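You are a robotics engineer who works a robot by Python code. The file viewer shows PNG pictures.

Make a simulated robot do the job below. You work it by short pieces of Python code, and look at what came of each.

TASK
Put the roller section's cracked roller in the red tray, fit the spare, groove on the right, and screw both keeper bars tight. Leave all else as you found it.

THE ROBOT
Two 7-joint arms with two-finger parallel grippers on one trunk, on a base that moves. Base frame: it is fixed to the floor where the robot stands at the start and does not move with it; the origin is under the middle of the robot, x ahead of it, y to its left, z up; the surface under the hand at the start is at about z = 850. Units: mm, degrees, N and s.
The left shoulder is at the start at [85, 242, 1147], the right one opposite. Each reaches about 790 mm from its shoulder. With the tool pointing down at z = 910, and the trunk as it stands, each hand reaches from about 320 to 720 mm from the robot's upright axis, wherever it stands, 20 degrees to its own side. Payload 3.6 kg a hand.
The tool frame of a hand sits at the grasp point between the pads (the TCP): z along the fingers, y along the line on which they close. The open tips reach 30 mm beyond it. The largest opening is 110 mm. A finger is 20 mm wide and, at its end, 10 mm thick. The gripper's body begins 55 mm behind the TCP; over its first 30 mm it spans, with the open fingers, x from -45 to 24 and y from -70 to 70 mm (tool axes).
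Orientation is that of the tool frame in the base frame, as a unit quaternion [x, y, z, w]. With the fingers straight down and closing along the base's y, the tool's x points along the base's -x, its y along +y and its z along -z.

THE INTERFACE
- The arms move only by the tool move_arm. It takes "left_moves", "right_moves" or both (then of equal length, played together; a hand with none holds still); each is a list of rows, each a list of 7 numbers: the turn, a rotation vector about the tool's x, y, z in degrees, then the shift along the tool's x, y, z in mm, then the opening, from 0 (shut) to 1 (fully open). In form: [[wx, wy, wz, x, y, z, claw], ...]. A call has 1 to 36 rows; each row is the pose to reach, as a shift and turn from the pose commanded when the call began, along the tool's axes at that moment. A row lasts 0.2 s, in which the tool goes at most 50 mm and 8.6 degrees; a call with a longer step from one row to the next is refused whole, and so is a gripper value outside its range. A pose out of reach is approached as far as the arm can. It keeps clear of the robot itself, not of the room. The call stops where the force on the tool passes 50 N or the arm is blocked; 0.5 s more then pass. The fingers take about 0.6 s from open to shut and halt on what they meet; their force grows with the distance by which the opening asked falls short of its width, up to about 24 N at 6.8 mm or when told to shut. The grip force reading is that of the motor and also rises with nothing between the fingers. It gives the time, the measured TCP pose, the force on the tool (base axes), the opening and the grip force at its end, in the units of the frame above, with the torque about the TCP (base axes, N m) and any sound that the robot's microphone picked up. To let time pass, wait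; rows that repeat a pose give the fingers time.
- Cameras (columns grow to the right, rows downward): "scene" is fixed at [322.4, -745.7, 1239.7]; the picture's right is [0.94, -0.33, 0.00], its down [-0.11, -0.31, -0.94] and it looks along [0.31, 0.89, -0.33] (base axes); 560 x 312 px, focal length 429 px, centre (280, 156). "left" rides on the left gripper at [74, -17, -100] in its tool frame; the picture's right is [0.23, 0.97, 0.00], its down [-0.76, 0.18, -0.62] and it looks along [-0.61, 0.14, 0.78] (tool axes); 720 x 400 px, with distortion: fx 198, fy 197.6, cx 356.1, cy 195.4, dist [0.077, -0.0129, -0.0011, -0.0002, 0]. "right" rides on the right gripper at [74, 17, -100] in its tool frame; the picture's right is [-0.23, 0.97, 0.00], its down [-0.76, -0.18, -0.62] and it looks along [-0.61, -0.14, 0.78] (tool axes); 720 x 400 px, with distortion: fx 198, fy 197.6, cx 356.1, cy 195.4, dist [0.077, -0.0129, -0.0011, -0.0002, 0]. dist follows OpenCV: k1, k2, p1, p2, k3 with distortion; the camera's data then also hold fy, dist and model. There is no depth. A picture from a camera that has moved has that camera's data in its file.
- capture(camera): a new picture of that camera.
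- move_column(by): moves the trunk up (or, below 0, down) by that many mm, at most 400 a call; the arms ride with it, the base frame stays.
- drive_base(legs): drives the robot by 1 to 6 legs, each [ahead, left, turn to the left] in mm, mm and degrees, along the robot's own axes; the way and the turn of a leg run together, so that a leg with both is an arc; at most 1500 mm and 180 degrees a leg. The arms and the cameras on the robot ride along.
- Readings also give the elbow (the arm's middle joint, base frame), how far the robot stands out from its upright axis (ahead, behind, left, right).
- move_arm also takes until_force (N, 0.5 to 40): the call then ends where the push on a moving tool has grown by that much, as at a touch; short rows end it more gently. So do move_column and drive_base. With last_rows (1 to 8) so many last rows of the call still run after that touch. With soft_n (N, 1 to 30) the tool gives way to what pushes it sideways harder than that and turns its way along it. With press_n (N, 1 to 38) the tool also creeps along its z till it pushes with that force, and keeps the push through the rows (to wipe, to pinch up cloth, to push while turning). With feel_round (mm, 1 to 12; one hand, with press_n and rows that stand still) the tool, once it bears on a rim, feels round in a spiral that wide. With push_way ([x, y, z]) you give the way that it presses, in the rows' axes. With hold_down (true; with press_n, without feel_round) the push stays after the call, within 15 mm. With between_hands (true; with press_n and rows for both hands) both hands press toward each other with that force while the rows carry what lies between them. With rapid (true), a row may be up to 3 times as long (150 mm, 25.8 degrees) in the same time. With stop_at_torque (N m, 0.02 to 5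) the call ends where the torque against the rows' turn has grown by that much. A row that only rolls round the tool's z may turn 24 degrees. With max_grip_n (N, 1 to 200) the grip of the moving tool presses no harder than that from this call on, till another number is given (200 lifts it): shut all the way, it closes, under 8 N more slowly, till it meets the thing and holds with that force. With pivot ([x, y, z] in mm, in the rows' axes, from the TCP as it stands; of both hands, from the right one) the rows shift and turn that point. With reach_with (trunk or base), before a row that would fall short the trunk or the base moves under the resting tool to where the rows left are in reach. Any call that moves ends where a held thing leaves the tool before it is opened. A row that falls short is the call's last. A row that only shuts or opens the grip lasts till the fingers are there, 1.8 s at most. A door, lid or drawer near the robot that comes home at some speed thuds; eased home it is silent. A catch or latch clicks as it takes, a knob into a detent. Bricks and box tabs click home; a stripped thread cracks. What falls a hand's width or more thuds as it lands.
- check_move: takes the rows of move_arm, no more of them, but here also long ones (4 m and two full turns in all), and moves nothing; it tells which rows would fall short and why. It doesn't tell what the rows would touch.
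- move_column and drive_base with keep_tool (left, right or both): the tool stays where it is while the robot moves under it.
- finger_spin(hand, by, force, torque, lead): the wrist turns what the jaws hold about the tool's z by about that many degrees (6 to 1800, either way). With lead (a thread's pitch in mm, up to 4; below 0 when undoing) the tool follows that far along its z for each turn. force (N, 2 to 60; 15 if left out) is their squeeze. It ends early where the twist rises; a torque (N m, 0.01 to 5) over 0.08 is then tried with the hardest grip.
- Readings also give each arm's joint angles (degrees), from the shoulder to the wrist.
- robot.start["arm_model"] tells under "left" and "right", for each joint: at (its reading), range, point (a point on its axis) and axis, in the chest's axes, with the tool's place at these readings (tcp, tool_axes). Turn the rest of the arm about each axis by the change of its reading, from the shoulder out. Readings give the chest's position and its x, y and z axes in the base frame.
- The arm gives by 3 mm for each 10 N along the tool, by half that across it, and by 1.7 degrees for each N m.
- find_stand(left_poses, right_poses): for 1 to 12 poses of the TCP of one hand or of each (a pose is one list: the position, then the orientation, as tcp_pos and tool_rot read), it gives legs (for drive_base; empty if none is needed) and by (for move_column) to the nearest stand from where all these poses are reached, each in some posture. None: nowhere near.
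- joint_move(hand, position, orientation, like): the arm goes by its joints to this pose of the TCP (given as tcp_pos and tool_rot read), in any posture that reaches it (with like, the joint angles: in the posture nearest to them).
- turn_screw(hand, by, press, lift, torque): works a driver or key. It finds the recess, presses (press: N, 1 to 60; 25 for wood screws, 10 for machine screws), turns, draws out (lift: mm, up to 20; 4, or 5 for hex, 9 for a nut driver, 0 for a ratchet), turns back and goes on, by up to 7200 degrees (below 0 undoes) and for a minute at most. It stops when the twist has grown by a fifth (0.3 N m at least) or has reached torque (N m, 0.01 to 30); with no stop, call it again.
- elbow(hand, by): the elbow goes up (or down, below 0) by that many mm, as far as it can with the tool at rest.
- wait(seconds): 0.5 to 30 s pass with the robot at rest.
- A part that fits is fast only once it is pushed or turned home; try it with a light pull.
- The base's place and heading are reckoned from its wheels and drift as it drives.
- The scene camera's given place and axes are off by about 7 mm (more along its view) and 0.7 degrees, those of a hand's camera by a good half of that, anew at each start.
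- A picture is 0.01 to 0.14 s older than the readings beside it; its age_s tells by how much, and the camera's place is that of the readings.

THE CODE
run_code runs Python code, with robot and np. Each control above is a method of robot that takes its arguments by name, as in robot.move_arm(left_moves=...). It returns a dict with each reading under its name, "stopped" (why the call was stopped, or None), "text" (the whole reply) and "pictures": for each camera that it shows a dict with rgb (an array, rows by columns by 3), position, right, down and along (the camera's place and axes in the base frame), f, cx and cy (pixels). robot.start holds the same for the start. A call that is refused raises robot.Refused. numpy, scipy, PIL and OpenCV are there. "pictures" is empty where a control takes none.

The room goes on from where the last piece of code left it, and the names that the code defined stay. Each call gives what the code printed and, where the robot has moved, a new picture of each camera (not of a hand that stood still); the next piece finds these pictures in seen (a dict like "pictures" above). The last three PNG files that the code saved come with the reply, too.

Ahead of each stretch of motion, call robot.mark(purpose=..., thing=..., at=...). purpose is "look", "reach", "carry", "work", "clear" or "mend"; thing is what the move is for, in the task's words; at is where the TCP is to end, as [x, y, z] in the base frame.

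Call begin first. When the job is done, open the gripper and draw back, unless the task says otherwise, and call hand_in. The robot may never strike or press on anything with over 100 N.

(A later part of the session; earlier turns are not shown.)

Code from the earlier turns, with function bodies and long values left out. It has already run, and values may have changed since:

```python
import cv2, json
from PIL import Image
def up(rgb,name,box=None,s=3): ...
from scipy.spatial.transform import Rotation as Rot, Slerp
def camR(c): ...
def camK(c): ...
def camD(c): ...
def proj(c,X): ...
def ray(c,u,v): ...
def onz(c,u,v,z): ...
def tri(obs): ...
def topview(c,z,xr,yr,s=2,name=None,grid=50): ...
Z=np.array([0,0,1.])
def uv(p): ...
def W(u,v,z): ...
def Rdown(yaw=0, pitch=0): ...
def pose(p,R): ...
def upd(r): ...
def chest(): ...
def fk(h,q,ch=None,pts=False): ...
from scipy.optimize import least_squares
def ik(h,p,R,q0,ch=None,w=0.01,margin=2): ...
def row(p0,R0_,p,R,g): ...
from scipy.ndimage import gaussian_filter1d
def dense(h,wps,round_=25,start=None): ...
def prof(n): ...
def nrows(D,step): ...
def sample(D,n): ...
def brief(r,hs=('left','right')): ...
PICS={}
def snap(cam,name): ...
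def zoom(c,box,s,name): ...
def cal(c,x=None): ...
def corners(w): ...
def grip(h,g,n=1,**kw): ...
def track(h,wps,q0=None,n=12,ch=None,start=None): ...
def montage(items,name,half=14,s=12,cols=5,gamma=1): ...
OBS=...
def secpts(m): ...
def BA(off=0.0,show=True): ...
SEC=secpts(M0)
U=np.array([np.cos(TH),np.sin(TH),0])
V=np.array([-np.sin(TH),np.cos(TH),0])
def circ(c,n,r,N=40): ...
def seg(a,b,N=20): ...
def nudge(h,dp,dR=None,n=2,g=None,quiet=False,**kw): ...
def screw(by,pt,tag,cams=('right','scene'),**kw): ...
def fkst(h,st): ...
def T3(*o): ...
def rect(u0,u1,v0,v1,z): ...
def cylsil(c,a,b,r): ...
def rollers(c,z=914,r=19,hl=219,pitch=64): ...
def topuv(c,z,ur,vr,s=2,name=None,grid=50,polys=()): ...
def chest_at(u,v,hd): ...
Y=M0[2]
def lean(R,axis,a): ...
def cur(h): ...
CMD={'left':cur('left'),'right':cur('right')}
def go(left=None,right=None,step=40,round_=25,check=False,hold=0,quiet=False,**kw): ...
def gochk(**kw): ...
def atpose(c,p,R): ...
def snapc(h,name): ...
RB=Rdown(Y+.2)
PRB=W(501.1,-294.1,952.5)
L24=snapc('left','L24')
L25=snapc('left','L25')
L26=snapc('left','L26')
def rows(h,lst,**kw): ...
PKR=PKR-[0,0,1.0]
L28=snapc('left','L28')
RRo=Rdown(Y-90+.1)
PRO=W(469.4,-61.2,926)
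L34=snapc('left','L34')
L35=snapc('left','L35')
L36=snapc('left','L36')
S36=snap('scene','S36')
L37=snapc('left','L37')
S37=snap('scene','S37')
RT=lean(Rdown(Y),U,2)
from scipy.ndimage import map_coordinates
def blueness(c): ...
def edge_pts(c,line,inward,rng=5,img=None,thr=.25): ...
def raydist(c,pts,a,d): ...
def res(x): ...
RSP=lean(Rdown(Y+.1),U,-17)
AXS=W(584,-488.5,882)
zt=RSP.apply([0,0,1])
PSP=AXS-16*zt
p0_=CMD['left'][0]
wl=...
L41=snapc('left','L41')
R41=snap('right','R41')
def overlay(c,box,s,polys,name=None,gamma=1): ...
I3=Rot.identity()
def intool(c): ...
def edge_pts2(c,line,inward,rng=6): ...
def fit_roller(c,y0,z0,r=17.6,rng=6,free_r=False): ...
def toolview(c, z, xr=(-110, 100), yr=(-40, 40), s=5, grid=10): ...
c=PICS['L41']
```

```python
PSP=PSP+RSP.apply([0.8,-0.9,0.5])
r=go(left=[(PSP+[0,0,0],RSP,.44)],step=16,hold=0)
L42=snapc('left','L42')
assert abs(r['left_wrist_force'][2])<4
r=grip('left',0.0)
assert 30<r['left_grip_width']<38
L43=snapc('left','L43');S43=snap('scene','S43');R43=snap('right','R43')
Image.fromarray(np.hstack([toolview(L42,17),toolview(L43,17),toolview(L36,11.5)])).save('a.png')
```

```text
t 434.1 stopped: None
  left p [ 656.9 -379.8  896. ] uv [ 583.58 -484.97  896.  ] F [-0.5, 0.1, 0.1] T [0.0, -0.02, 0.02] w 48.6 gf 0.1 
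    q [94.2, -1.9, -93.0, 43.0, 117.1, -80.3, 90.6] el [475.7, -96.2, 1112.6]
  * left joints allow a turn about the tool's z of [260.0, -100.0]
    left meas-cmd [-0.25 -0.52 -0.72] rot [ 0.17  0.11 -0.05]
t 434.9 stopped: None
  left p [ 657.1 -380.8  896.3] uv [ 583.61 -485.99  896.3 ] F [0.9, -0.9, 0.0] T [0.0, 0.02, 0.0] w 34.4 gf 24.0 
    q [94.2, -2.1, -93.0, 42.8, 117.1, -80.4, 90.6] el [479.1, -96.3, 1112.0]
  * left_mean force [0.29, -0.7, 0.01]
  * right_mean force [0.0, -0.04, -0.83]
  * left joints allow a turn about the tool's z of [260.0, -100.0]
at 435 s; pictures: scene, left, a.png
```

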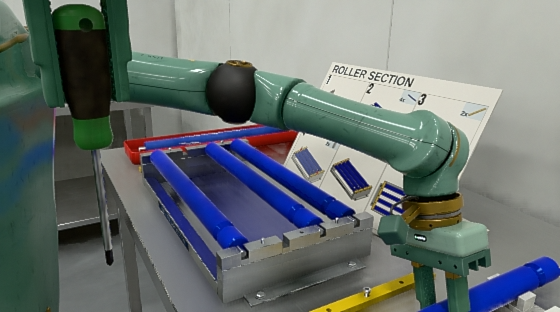

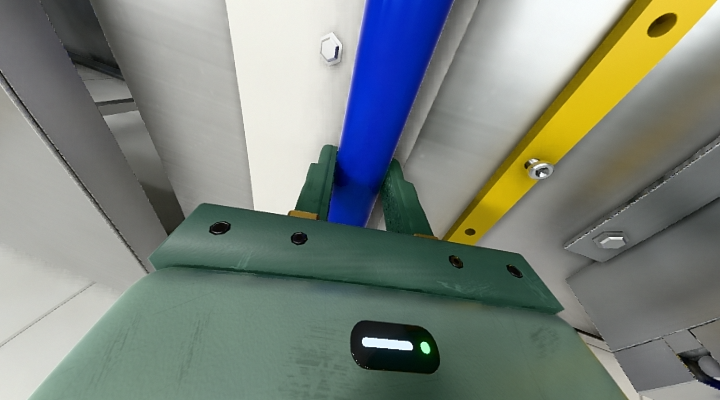

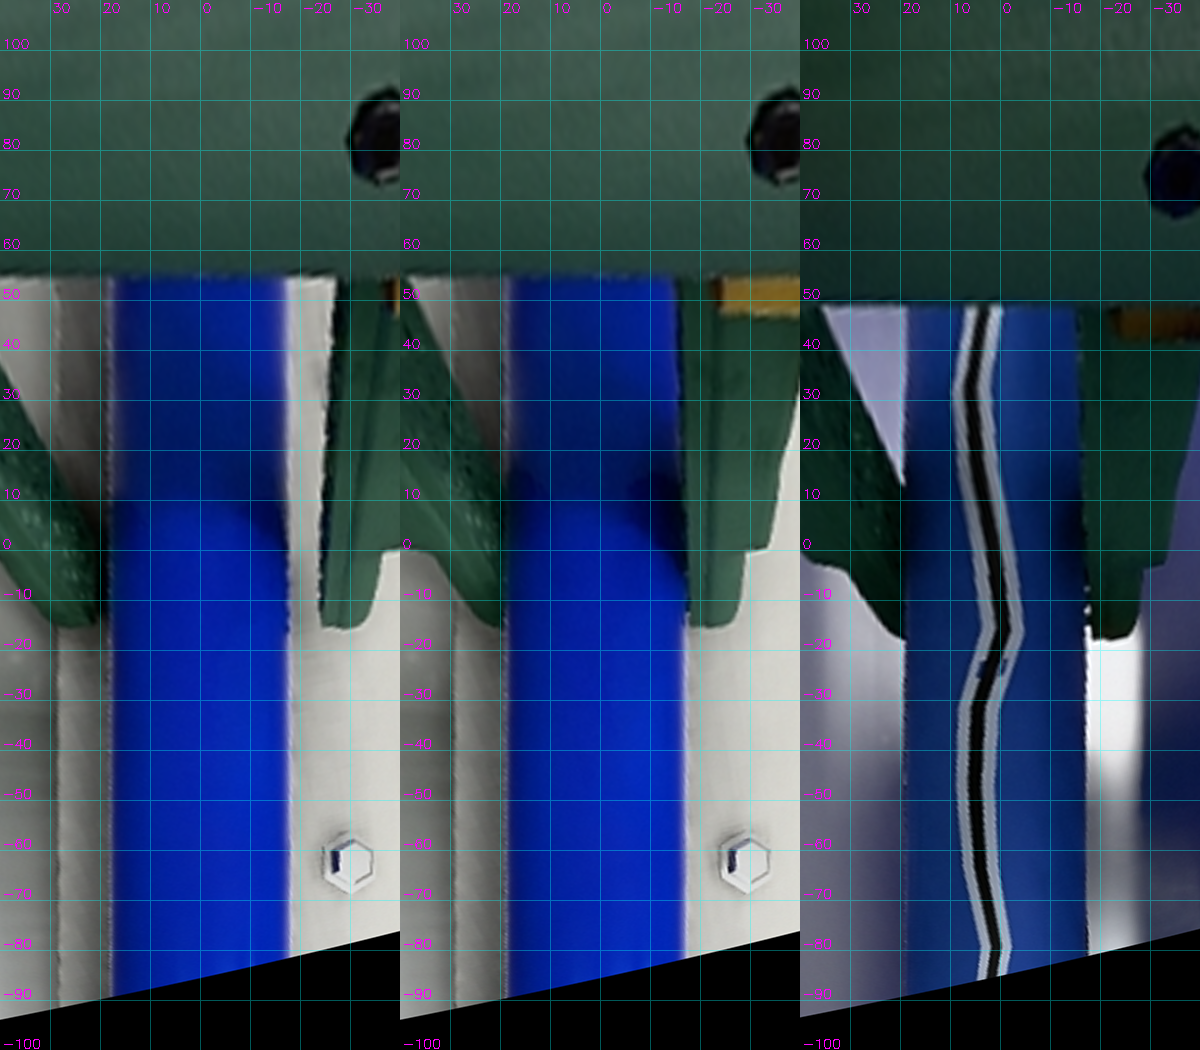

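```python
PRS=PRO+[0,0,5.5]
wl=[(PSP+[0,0,105],RSP),(W(540,-400,1003),Rdown(Y-55)),(PRS+[0,0,68],RRo),(PRS+[0,0,26],RRo)]
robot.mark(purpose='carry',thing='spare roller',at=list(PRS))
r=gochk(left=wl,round_=12,step=32,hold=1)
L44=snapc('left','L44');S44=snap('scene','S44')
Image.fromarray(np.hstack([toolview(L44,43,yr=(-90,90),s=4),toolview(L37,33.5,yr=(-90,90),s=4)])).save('a.png')
def cmp_scene(A,B,name='b.png'):
    Image.fromarray(np.vstack([np.hstack([zoom(c,(245,195,305,255),10,None),zoom(c,(165,125,205,165),15,None)]) for c in (A,B)])).save(name)
cmp_scene(S44,S37)
fit_roller(L44,0,17);fit_roller(L44,-64,43);fit_roller(L44,64,43);
```

```text
28 rows: every row is in reach
t 440.8 stopped: None
  left p [473.5  17.4 957.4] uv [469.67 -62.57 957.4 ] F [0.0, -0.3, -2.8] T [-0.03, -0.01, 0.03] w 34.4 gf 24.1 
    q [97.2, 76.3, -86.3, 134.9, 125.9, -111.2, 28.7] el [362.2, 280.8, 1139.6]
  * left joints allow a turn about the tool's z of [230.0, -140.0]
    left meas-cmd [ 0.3  -0.72 -0.16] rot [ 0.31 -0.01 -0.15]
y 0.58 z 17.18 yaw -0.15 pitch -0.51  n 58 rms 0.06
y -66.27 z 46.83 yaw -0.08 pitch 0.15  n 88 rms 0.36
y 58.76 z 29.96 yaw 0.78 pitch 2.27  n 67 rms 0.58
at 441 s; pictures: scene, left, a.png, b.png
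```

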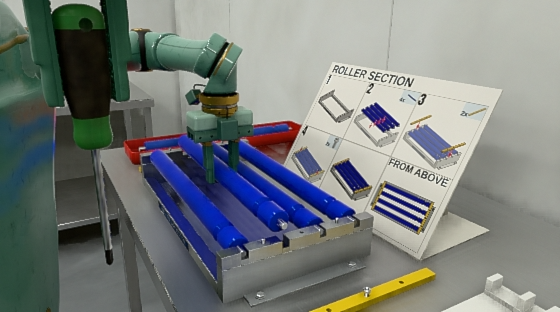

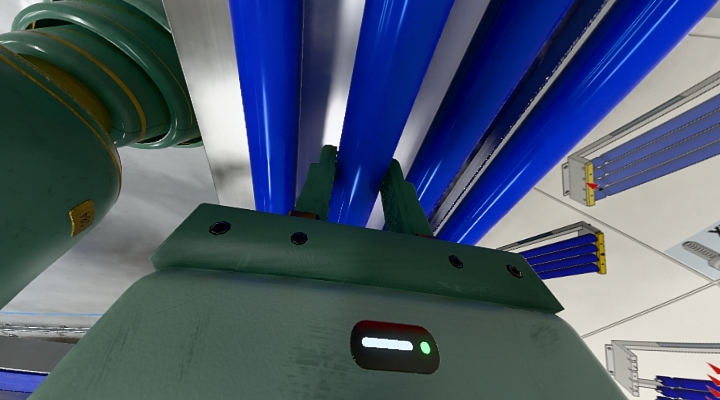

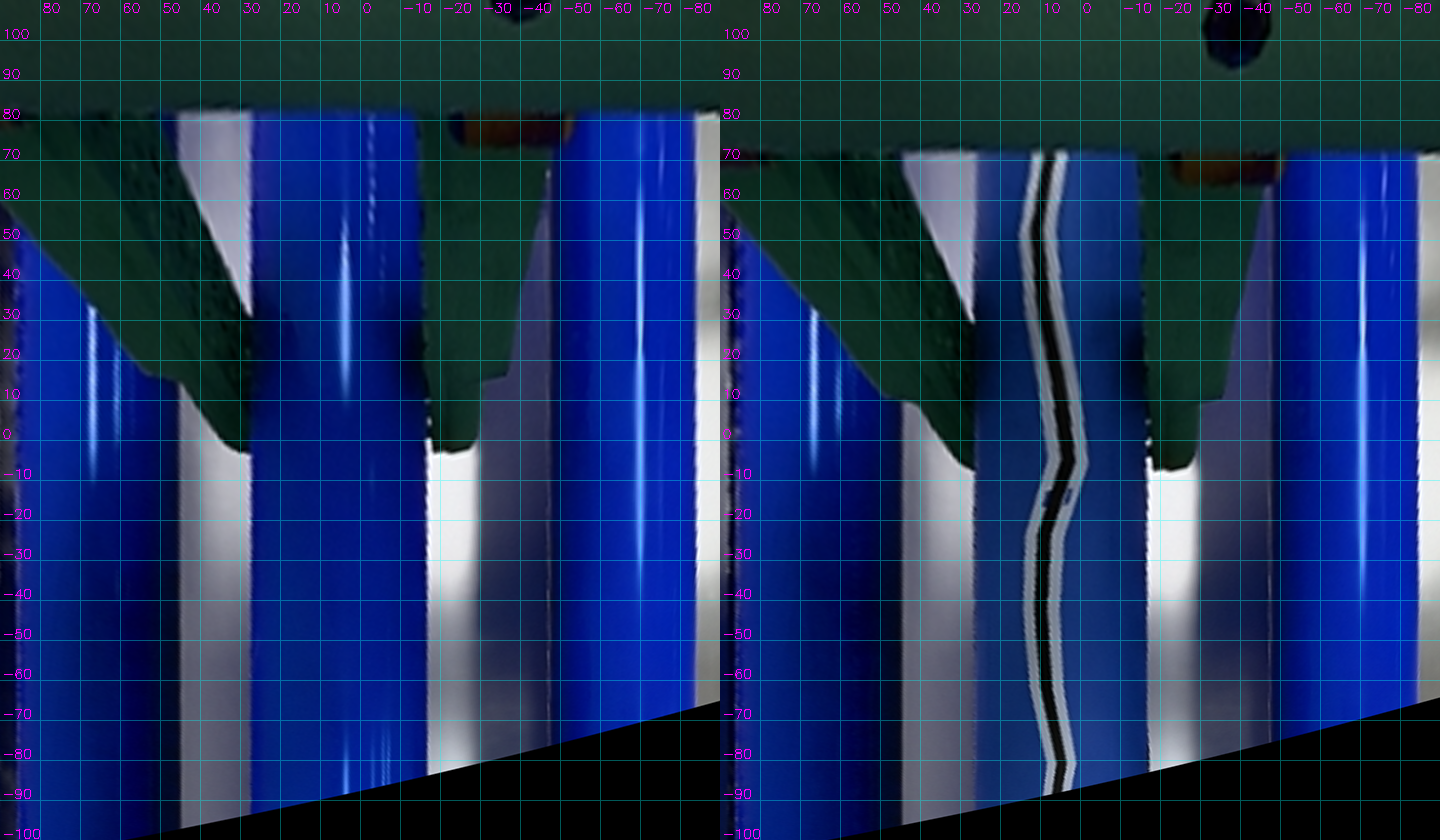

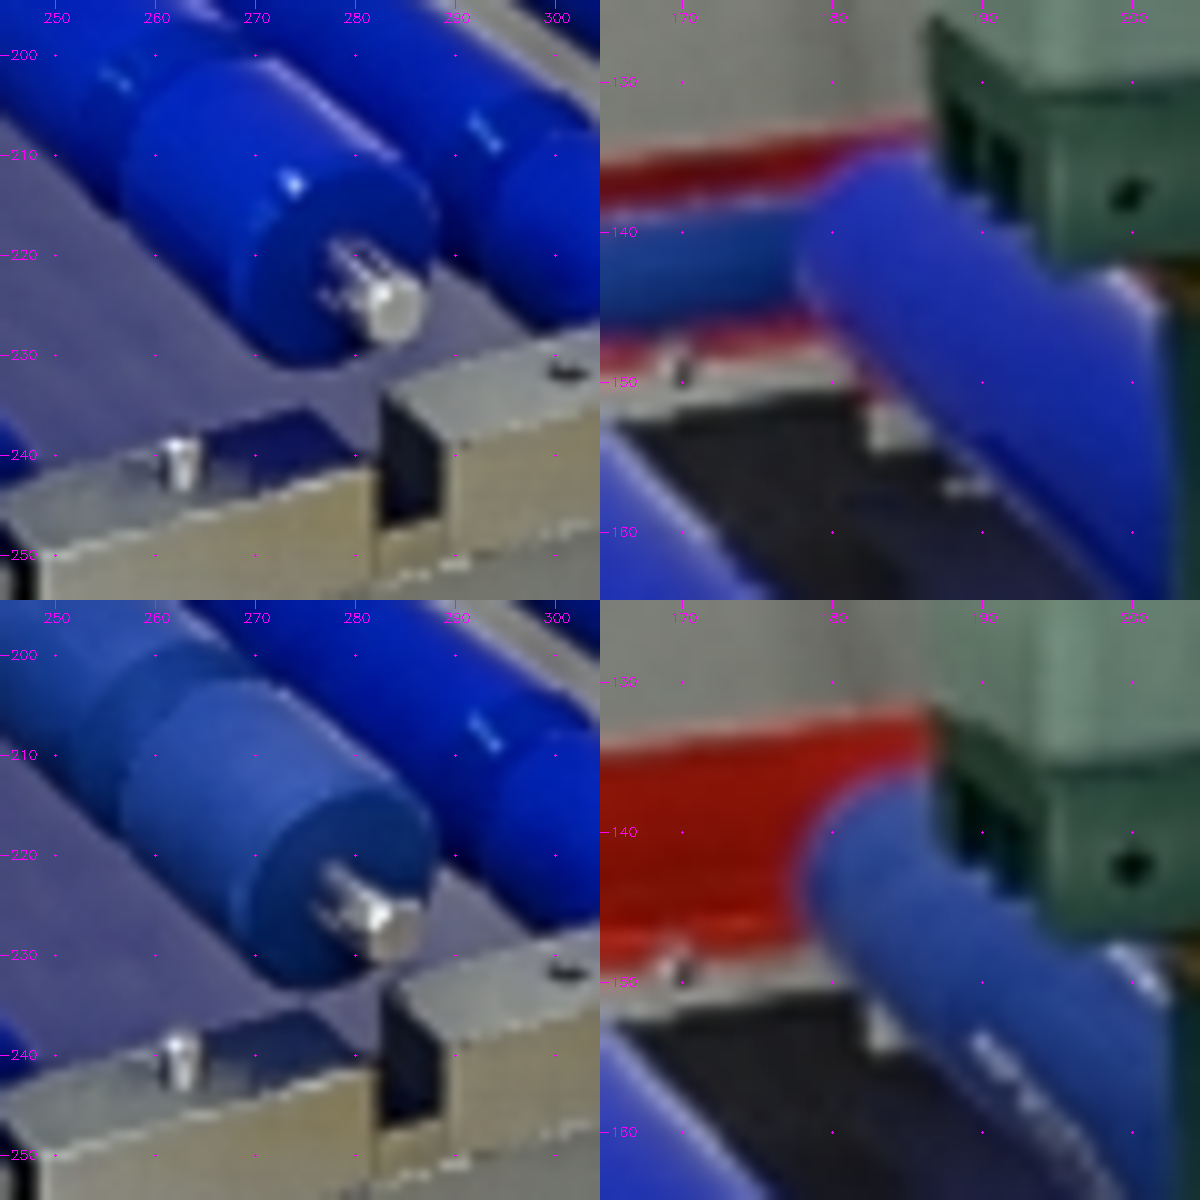

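```python
r=go(left=[(PRS-[0,0,0.8],RRo)],step=6,hold=2,until_force=6)
L45=snapc('left','L45');S45=snap('scene','S45')
cmp_scene(S45,S36)
```

```text
t 442.9 stopped: None
  left p [472.3  18.8 930.8] uv [468.72 -60.98 930.8 ] F [-3.3, -0.2, -3.4] T [-0.08, 0.06, 0.06] w 34.4 gf 25.0 
    q [92.7, 76.4, -87.3, 134.6, 119.1, -106.5, 26.1] el [359.1, 286.2, 1134.4]
  * left_mean force [-1.86, -0.86, -1.53]
  * right_mean force [0.01, -0.01, -1.24]
  * left joints allow a turn about the tool's z of [200.0, -150.0]
    left meas-cmd [-0.03  0.3   0.22] rot [ 0.07  0.05 -0.12]
at 443 s; pictures: scene, left, b.png
```

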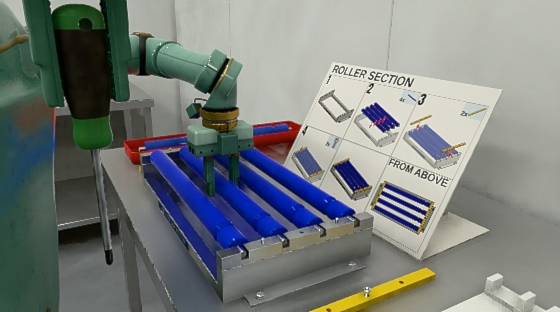

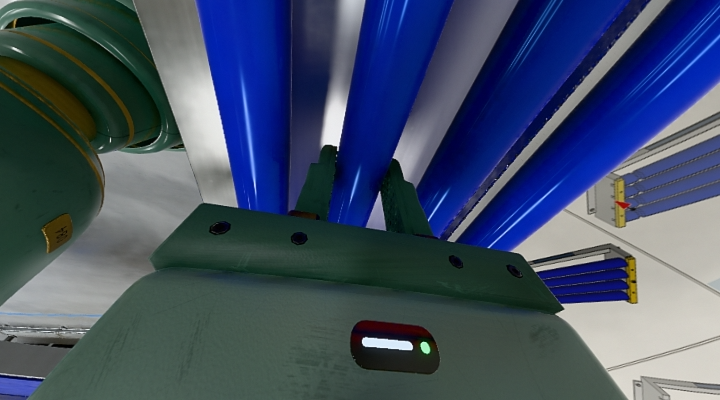

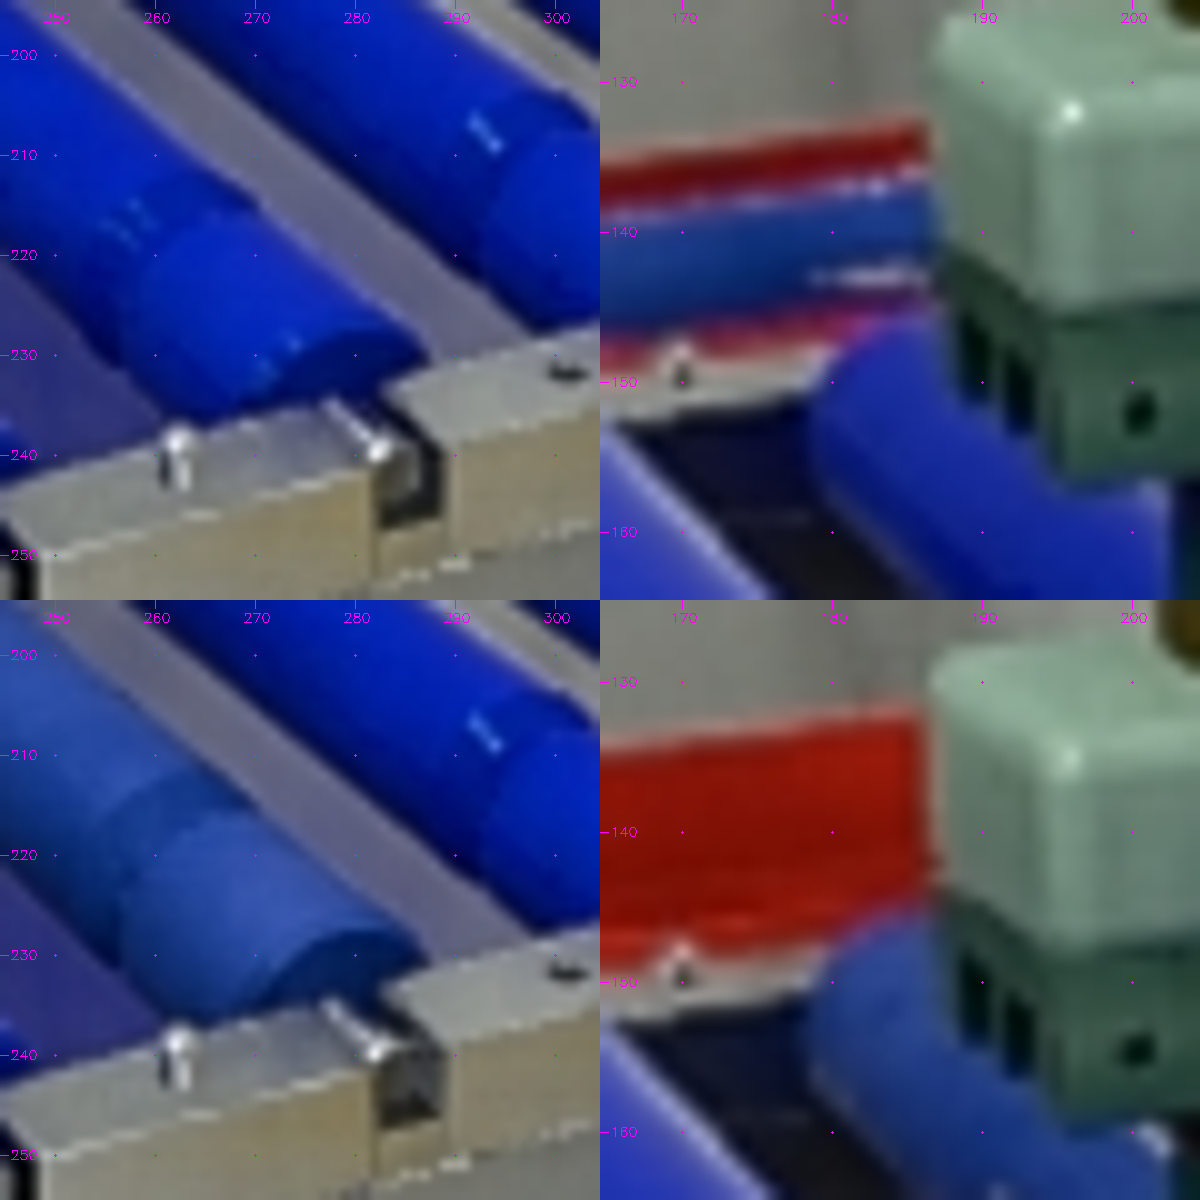

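```python
robot.mark(purpose='clear',thing='spare roller',at=list(PRS+[0,0,70]))
r=rows('left',[(PRS-[0,0,0.8],RRo,.44)])
robot.mark(purpose='reach',thing='right keeper bar',at=list(PKR))
r=gochk(left=[(PRS+[0,0,75],RRo,.44),(PKR+[0,0,125],RB,.35),(PKR+[0,0,30],RB,.33)],round_=14,step=44)
L46=snapc('left','L46');S46=snap('scene','S46')
def hole(c,pt,z,r=3.6):
    # centroid of the hole in the yellow top face, in (u,v)
    q=uv(pt);s=10;h=8
    im=topuv(c,z,(q[0]-h,q[0]+h),(q[1]-h,q[1]+h),s,grid=0).astype(float)
    Yl=im[...,0]+im[...,1]-1.5*im[...,2];bg=np.percentile(Yl,70);m=(Yl<bg*.68).astype(np.uint8)
    n,lab,st,ce=cv2.connectedComponentsWithStats(m);k=1+np.argmin([np.linalg.norm(ce[i]-h*s)+(1e3 if st[i,4]<600 else 0) for i in range(1,n)])
    cn,_=cv2.findContours((lab==k).astype(np.uint8),cv2.RETR_EXTERNAL,cv2.CHAIN_APPROX_NONE);M=cv2.moments(cv2.convexHull(cn[0]))
    return np.array([q[0]+h-M['m01']/M['m00']/s,q[1]+h-M['m10']/M['m00']/s,2*np.sqrt(M['m00']/np.pi)/s])
print('ref grasp',hole(L24,W(438.5,-293.5,0),931),hole(L25,W(438.5,-293.5,0),931),'released',hole(L28,W(485.5,-392,0),858.8))
print('now',hole(L46,W(485,-392,0),858.8),hole(L46,W(613,-392,0),858.8))
topuv(L46,858.8,(440,660),(-430,-360),5,'a.png',grid=10);zoom(S46,(130,110,380,280),6,'b.png');
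```

```text
t 443.7 stopped: None
  left p [472.8  19.2 931. ] uv [469.28 -60.67 931.  ] F [0.4, -0.1, -0.5] T [0.02, -0.01, -0.02] w 48.5 gf 0.1 
    q [92.7, 76.5, -87.3, 134.5, 119.2, -106.5, 26.0] el [359.1, 286.2, 1134.4]
  * left_mean force [-0.67, -0.33, -0.62]
  * right_mean force [0.08, 0.03, -0.9]
  * left joints allow a turn about the tool's z of [200.0, -150.0]
18 rows: every row is in reach
t 447.6 stopped: None
  left p [ 605.6 -295.6  909.1] uv [ 547.19 -393.34  909.1 ] F [-0.2, -0.2, -0.1] T [-0.01, -0.01, 0.01] w 36.2 gf 0.0 
    q [102.4, 9.8, -102.5, 69.6, 124.7, -95.1, 112.0] el [496.9, -32.5, 1153.2]
  * left joints allow a turn about the tool's z of [300.0, -80.0]
    left meas-cmd [-0.21 -0.42 -0.58] rot [0.15 0.04 0.07]
ref grasp [ 438.41 -293.4     7.52] [ 438.81 -293.86    7.54] released [ 485.76 -391.85    7.57]
now [ 485.47 -391.16    7.6 ] [ 614.96 -391.22    7.18]
at 448 s; pictures: scene, left, a.png, b.png
```

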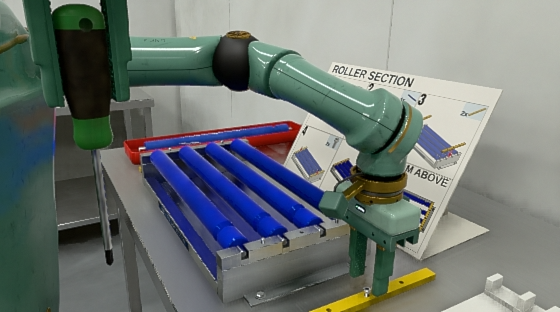

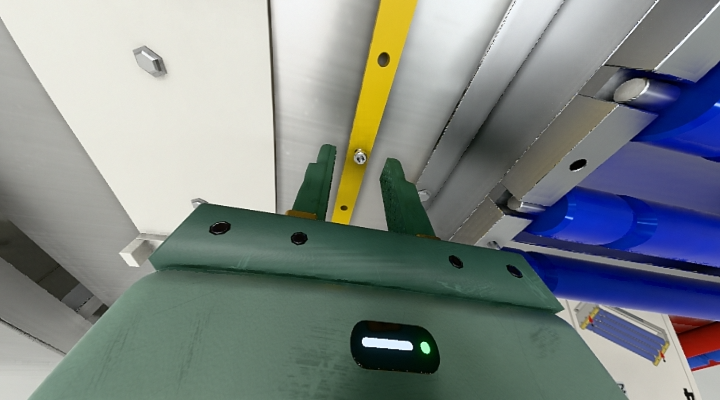

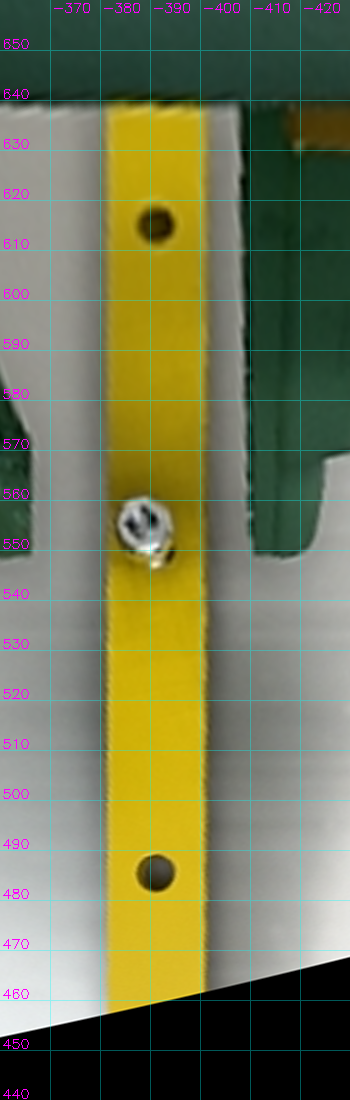

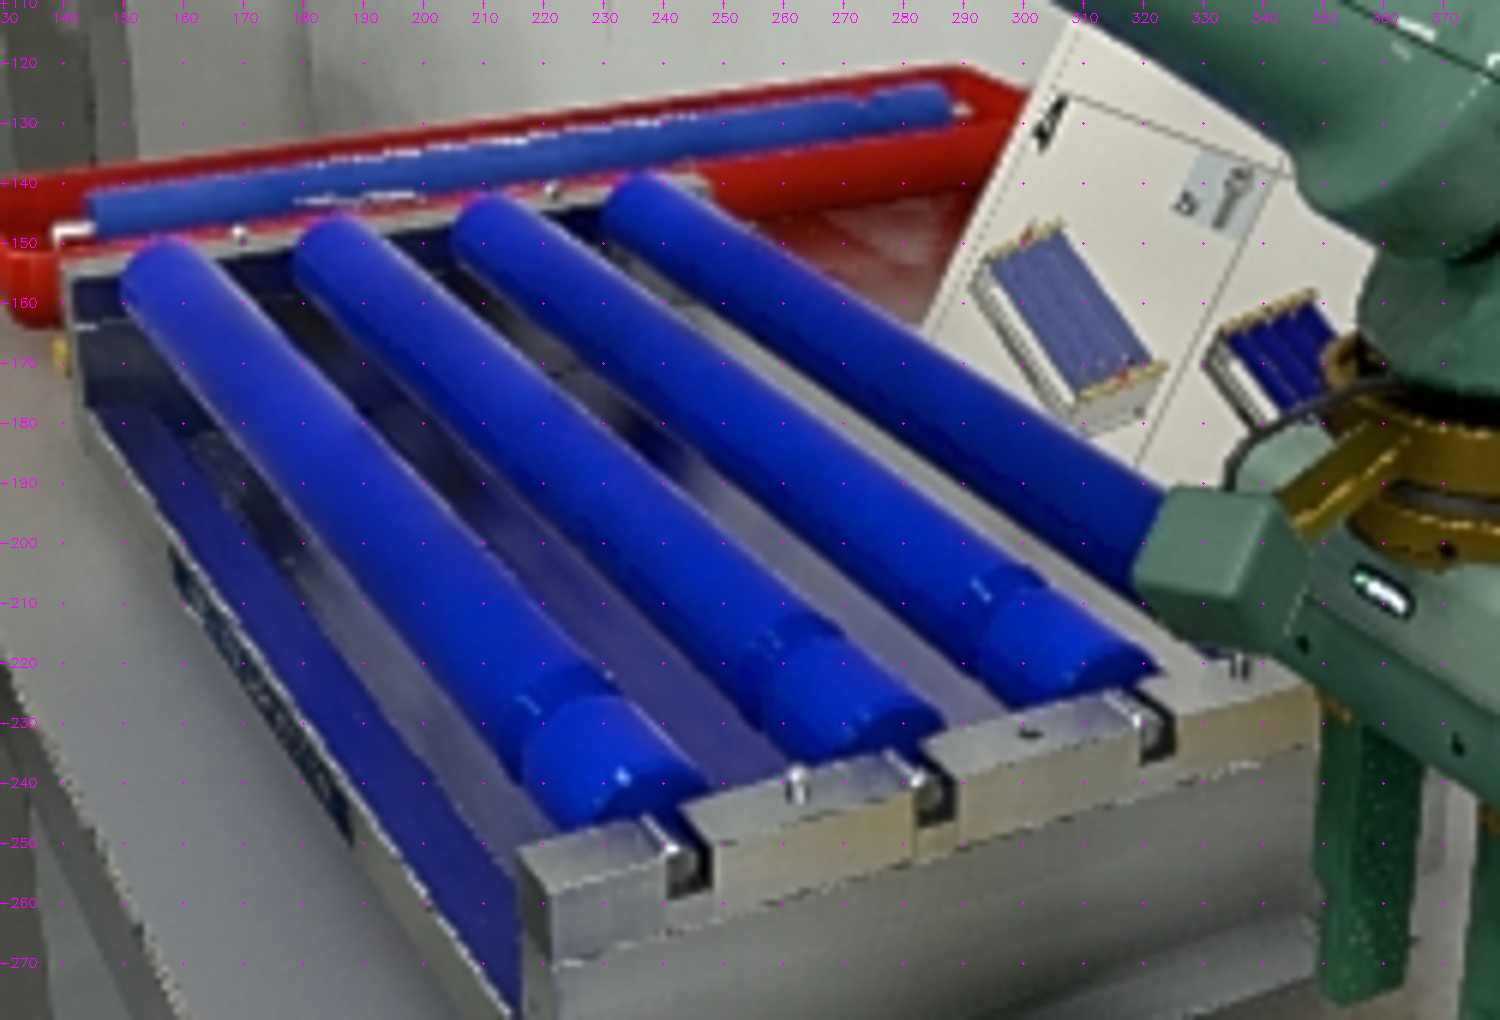

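```python
PK=PKR+W(0,0.3,1.0)
r=go(left=[(PK,RB)],step=14)
r=grip('left',0.0)
assert 16<r['left_grip_width']<21
L47=snapc('left','L47')
robot.mark(purpose='carry',thing='right keeper bar',at=list(PRB))
r=gochk(left=[(PK+[0,0,108],RB),(PRB+[0,0,38],RB),(PRB+[0,0,14],RB)],round_=9,step=26,hold=1)
L48=snapc('left','L48');S48=snap('scene','S48')
def tv(c,z): return toolview(c,z,xr=(45,85),yr=(-20,20),s=12,grid=5)
Image.fromarray(np.hstack([tv(L25,21.5),tv(L48,21.5),tv(L48,37.5),tv(L26,49.5)])).save('a.png');zoom(S48,(210,170,380,270),9,'b.png');
```

```text
t 448.8 stopped: None
  left p [ 606.5 -293.1  879.4] uv [ 548.5  -391.03  879.4 ] F [0.0, -0.4, -0.6] T [0.01, 0.0, 0.02] w 36.2 gf 0.0 
    q [99.1, 9.3, -103.0, 68.4, 121.2, -92.4, 110.6] el [499.3, -33.7, 1132.7]
  * left joints allow a turn about the tool's z of [290.0, -80.0]
    left meas-cmd [ 0.03  0.48 -1.24] rot [ 0.14  0.07 -0.03]
t 449.3 stopped: None
  left p [ 606.1 -293.1  879.5] uv [ 548.1  -390.96  879.5 ] F [-0.2, 0.0, 0.2] T [-0.01, 0.02, -0.01] w 18.2 gf 24.0 
    q [99.2, 9.4, -103.0, 68.5, 121.3, -92.4, 110.7] el [499.3, -33.7, 1132.7]
  * left_mean force [0.14, -0.01, 0.17]
  * right_mean force [0.05, -0.18, -0.95]
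  * left joints allow a turn about the tool's z of [290.0, -80.0]
12 rows: every row is in reach
t 452.2 stopped: None
  left p [ 544.4 -205.9  966.1] uv [ 501.96 -294.62  966.1 ] F [-0.1, 1.1, -0.1] T [0.01, -0.03, -0.01] w 18.2 gf 24.0 
    q [112.4, 29.2, -103.2, 102.2, 128.3, -97.1, 124.9] el [491.7, 75.2, 1199.1]
  * left joints allow a turn about the tool's z of [330.0, -80.0]
    left meas-cmd [ 0.74 -0.06  0.29] rot [0.16 0.08 0.01]
at 452 s; pictures: scene, left, a.png, b.png
```

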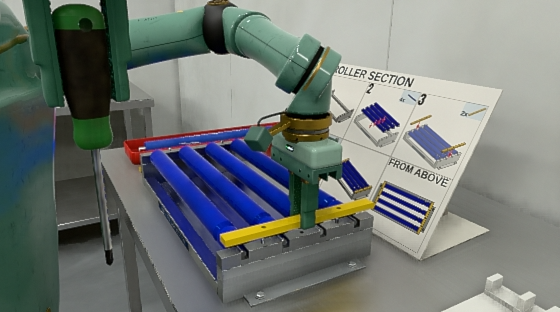

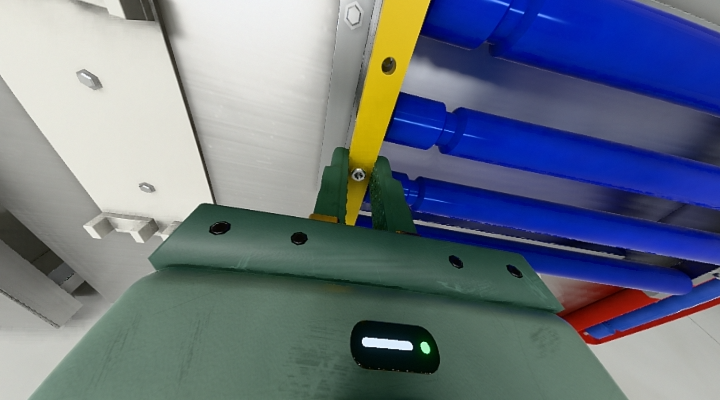

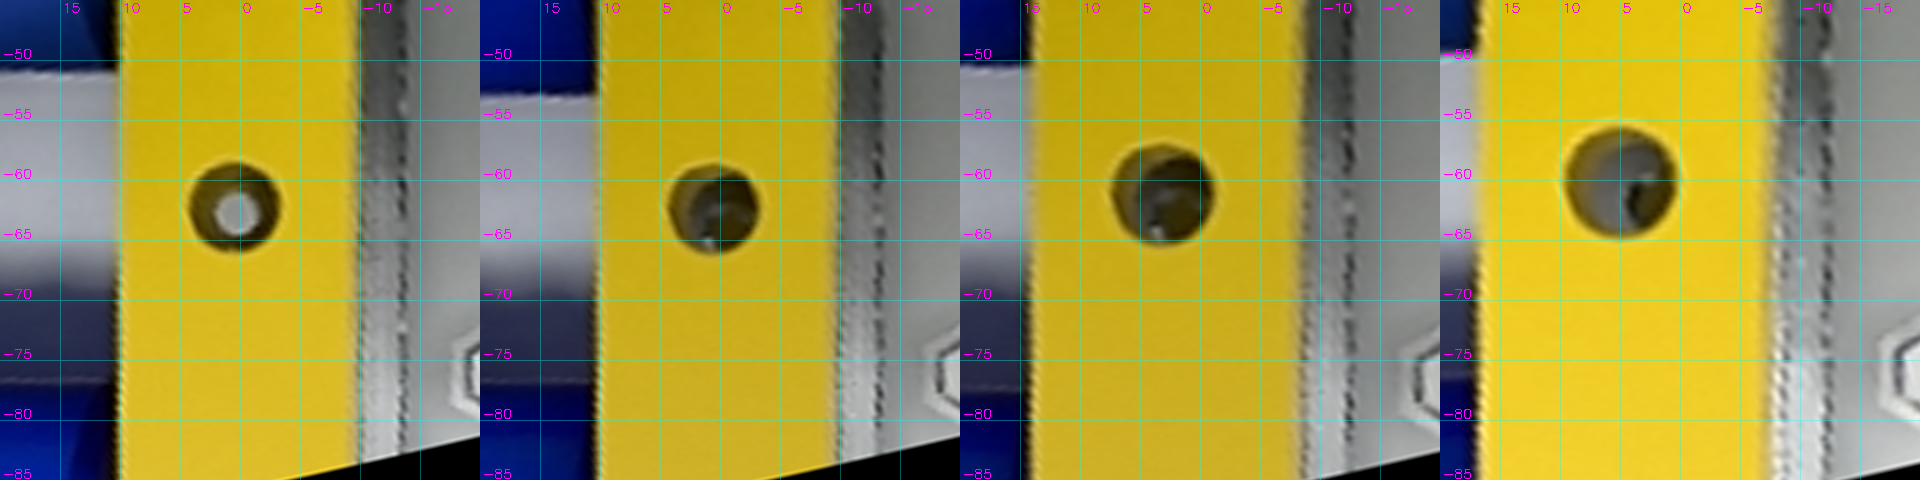

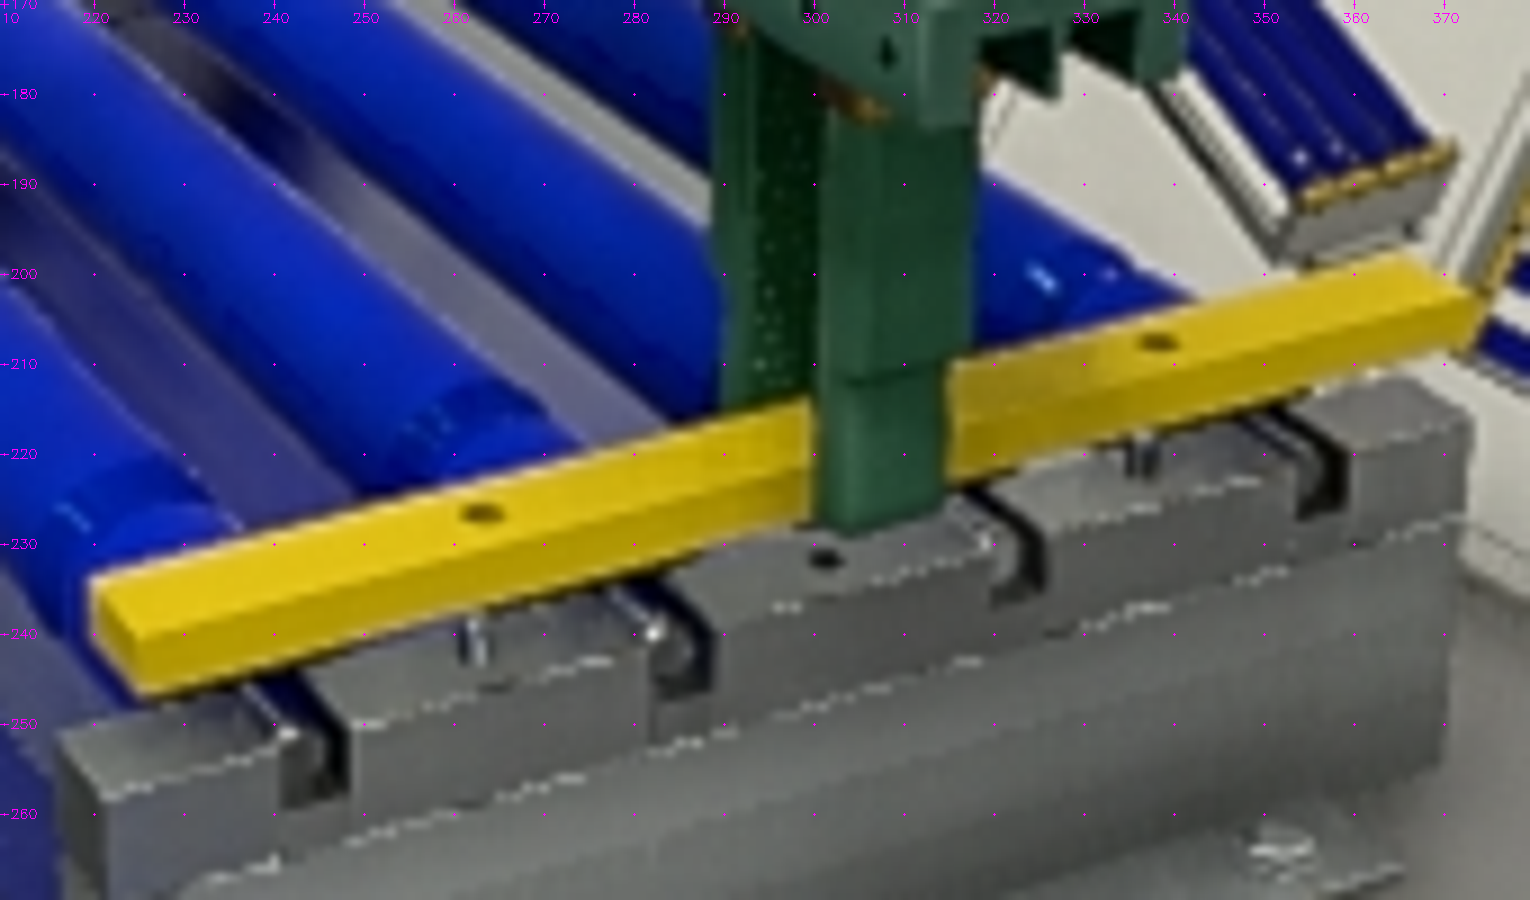

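```python
def reg(cA,cB,z,ur,vr,s=8):
    A=cv2.cvtColor(topuv(cA,z,ur,vr,s,grid=0),cv2.COLOR_RGB2GRAY).astype(np.float32)
    B=cv2.cvtColor(topuv(cB,z,(ur[0]-4,ur[1]+4),(vr[0]-4,vr[1]+4),s,grid=0),cv2.COLOR_RGB2GRAY).astype(np.float32)
    hp=lambda I:cv2.GaussianBlur(I,(0,0),2)-cv2.GaussianBlur(I,(0,0),14)
    M=cv2.matchTemplate(hp(B),hp(A),cv2.TM_CCOEFF_NORMED);_,mx,_,l=cv2.minMaxLoc(M)
    return np.array([4-l[1]/s,4-l[0]/s,mx])   # apparent shift of the fixed scene in B against A (u,v)
print('bolt',reg(L25,L48,855,(414,434),(-324,-308)),reg(L25,L26,855,(414,434),(-324,-308)),reg(L25,L24,855,(414,434),(-324,-308)))
print('hole',hole(L25,W(438.5,-293.5,0),931),hole(L48,W(438.5,-293.5,0),945))
for k,o in (('rh1',(263.1,226.6)),('rh2',(338.2,207.6))):
    b=np.array(OBS['S0'][k]);P=SEC[k];f=lambda d:proj(cal(S48),P+d)[0]-proj(cal(S48),P)[0]
    print(k,np.array(o)-b-f(W(0,0,14)),'per mm u',f(U),'v',f(V),'z',f(Z))
Image.fromarray(np.hstack([topuv(c,855,(405,445),(-335,-295),12,grid=5) for c in (L25,L48,L26)])).save('a.png')
```

```text
bolt [-1.12  1.12  0.72] [0.75 1.25 0.55] [-0.12  0.38  0.9 ]
hole [ 438.81 -293.86    7.54] [ 438.66 -293.79    7.5 ]
rh1 [ 0.92 -0.24] per mm u [ 0.64 -0.17] v [-0.33 -0.32] z [-0.   -0.64]
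rh2 [ 1.2  -0.52] per mm u [ 0.53 -0.14] v [-0.39 -0.26] z [ 0.04 -0.59]
at 452 s; pictures: a.png
```

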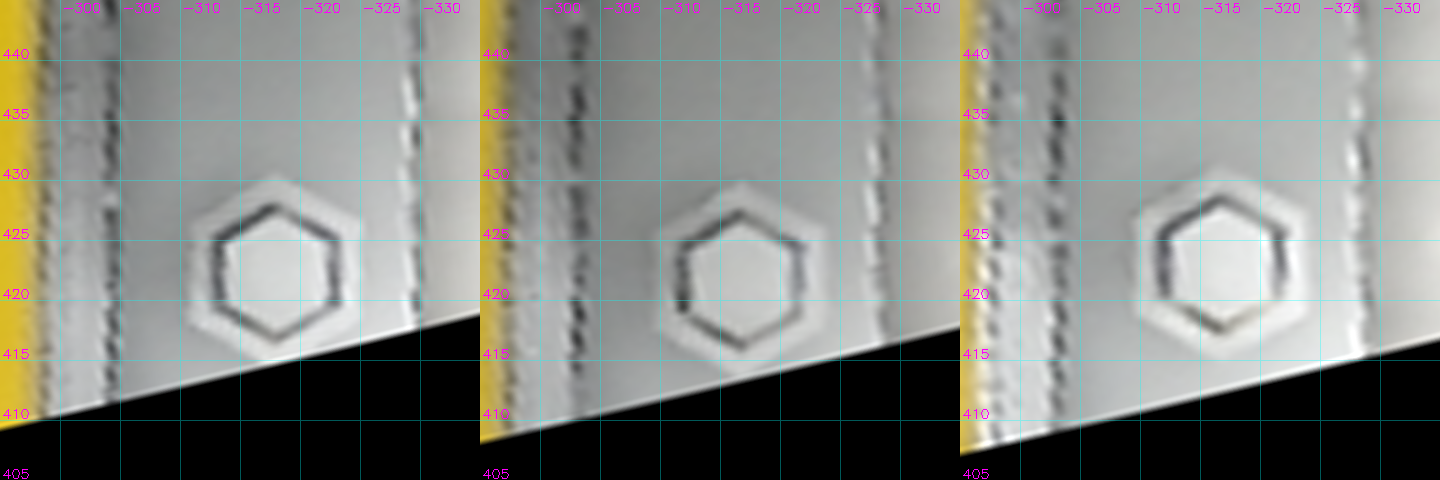

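```python
PB=PRB+W(-1.1,0.9,0)
r=go(left=[(PB+[0,0,11],RB),(PB+[0,0,-0.8],RB)],step=3.5,round_=0,hold=2,until_force=7)
L49=snapc('left','L49');S49=snap('scene','S49')
print('bolt',reg(L25,L49,855,(414,434),(-324,-308)))
Image.fromarray(np.vstack([np.hstack([tv(c,21.5) for c in (L25,L49,L48)]),np.hstack([zoom(c,(344,160,374,190),16,None) for c in (L25,L49,L48)])])).save('a.png');zoom(S49,(210,170,380,270),9,'b.png');
```

```text
t 454.4 stopped: None
  left p [ 543.6 -206.2  952.4] uv [ 501.12 -294.78  952.4 ] F [0.6, -0.8, 2.4] T [0.02, -0.02, -0.02] w 18.2 gf 24.1 
    q [110.7, 29.3, -103.7, 102.6, 125.8, -95.6, 124.8] el [495.1, 76.8, 1191.3]
  * left_mean force [0.69, -0.23, 1.56]
  * right_mean force [-0.16, -0.55, -0.77]
  * left joints allow a turn about the tool's z of [330.0, -80.0]
    left meas-cmd [ 1.   -0.71  0.84] rot [0.12 0.05 0.02]
bolt [-0.88  1.12  0.73]
at 454 s; pictures: scene, left, a.png, b.png
```

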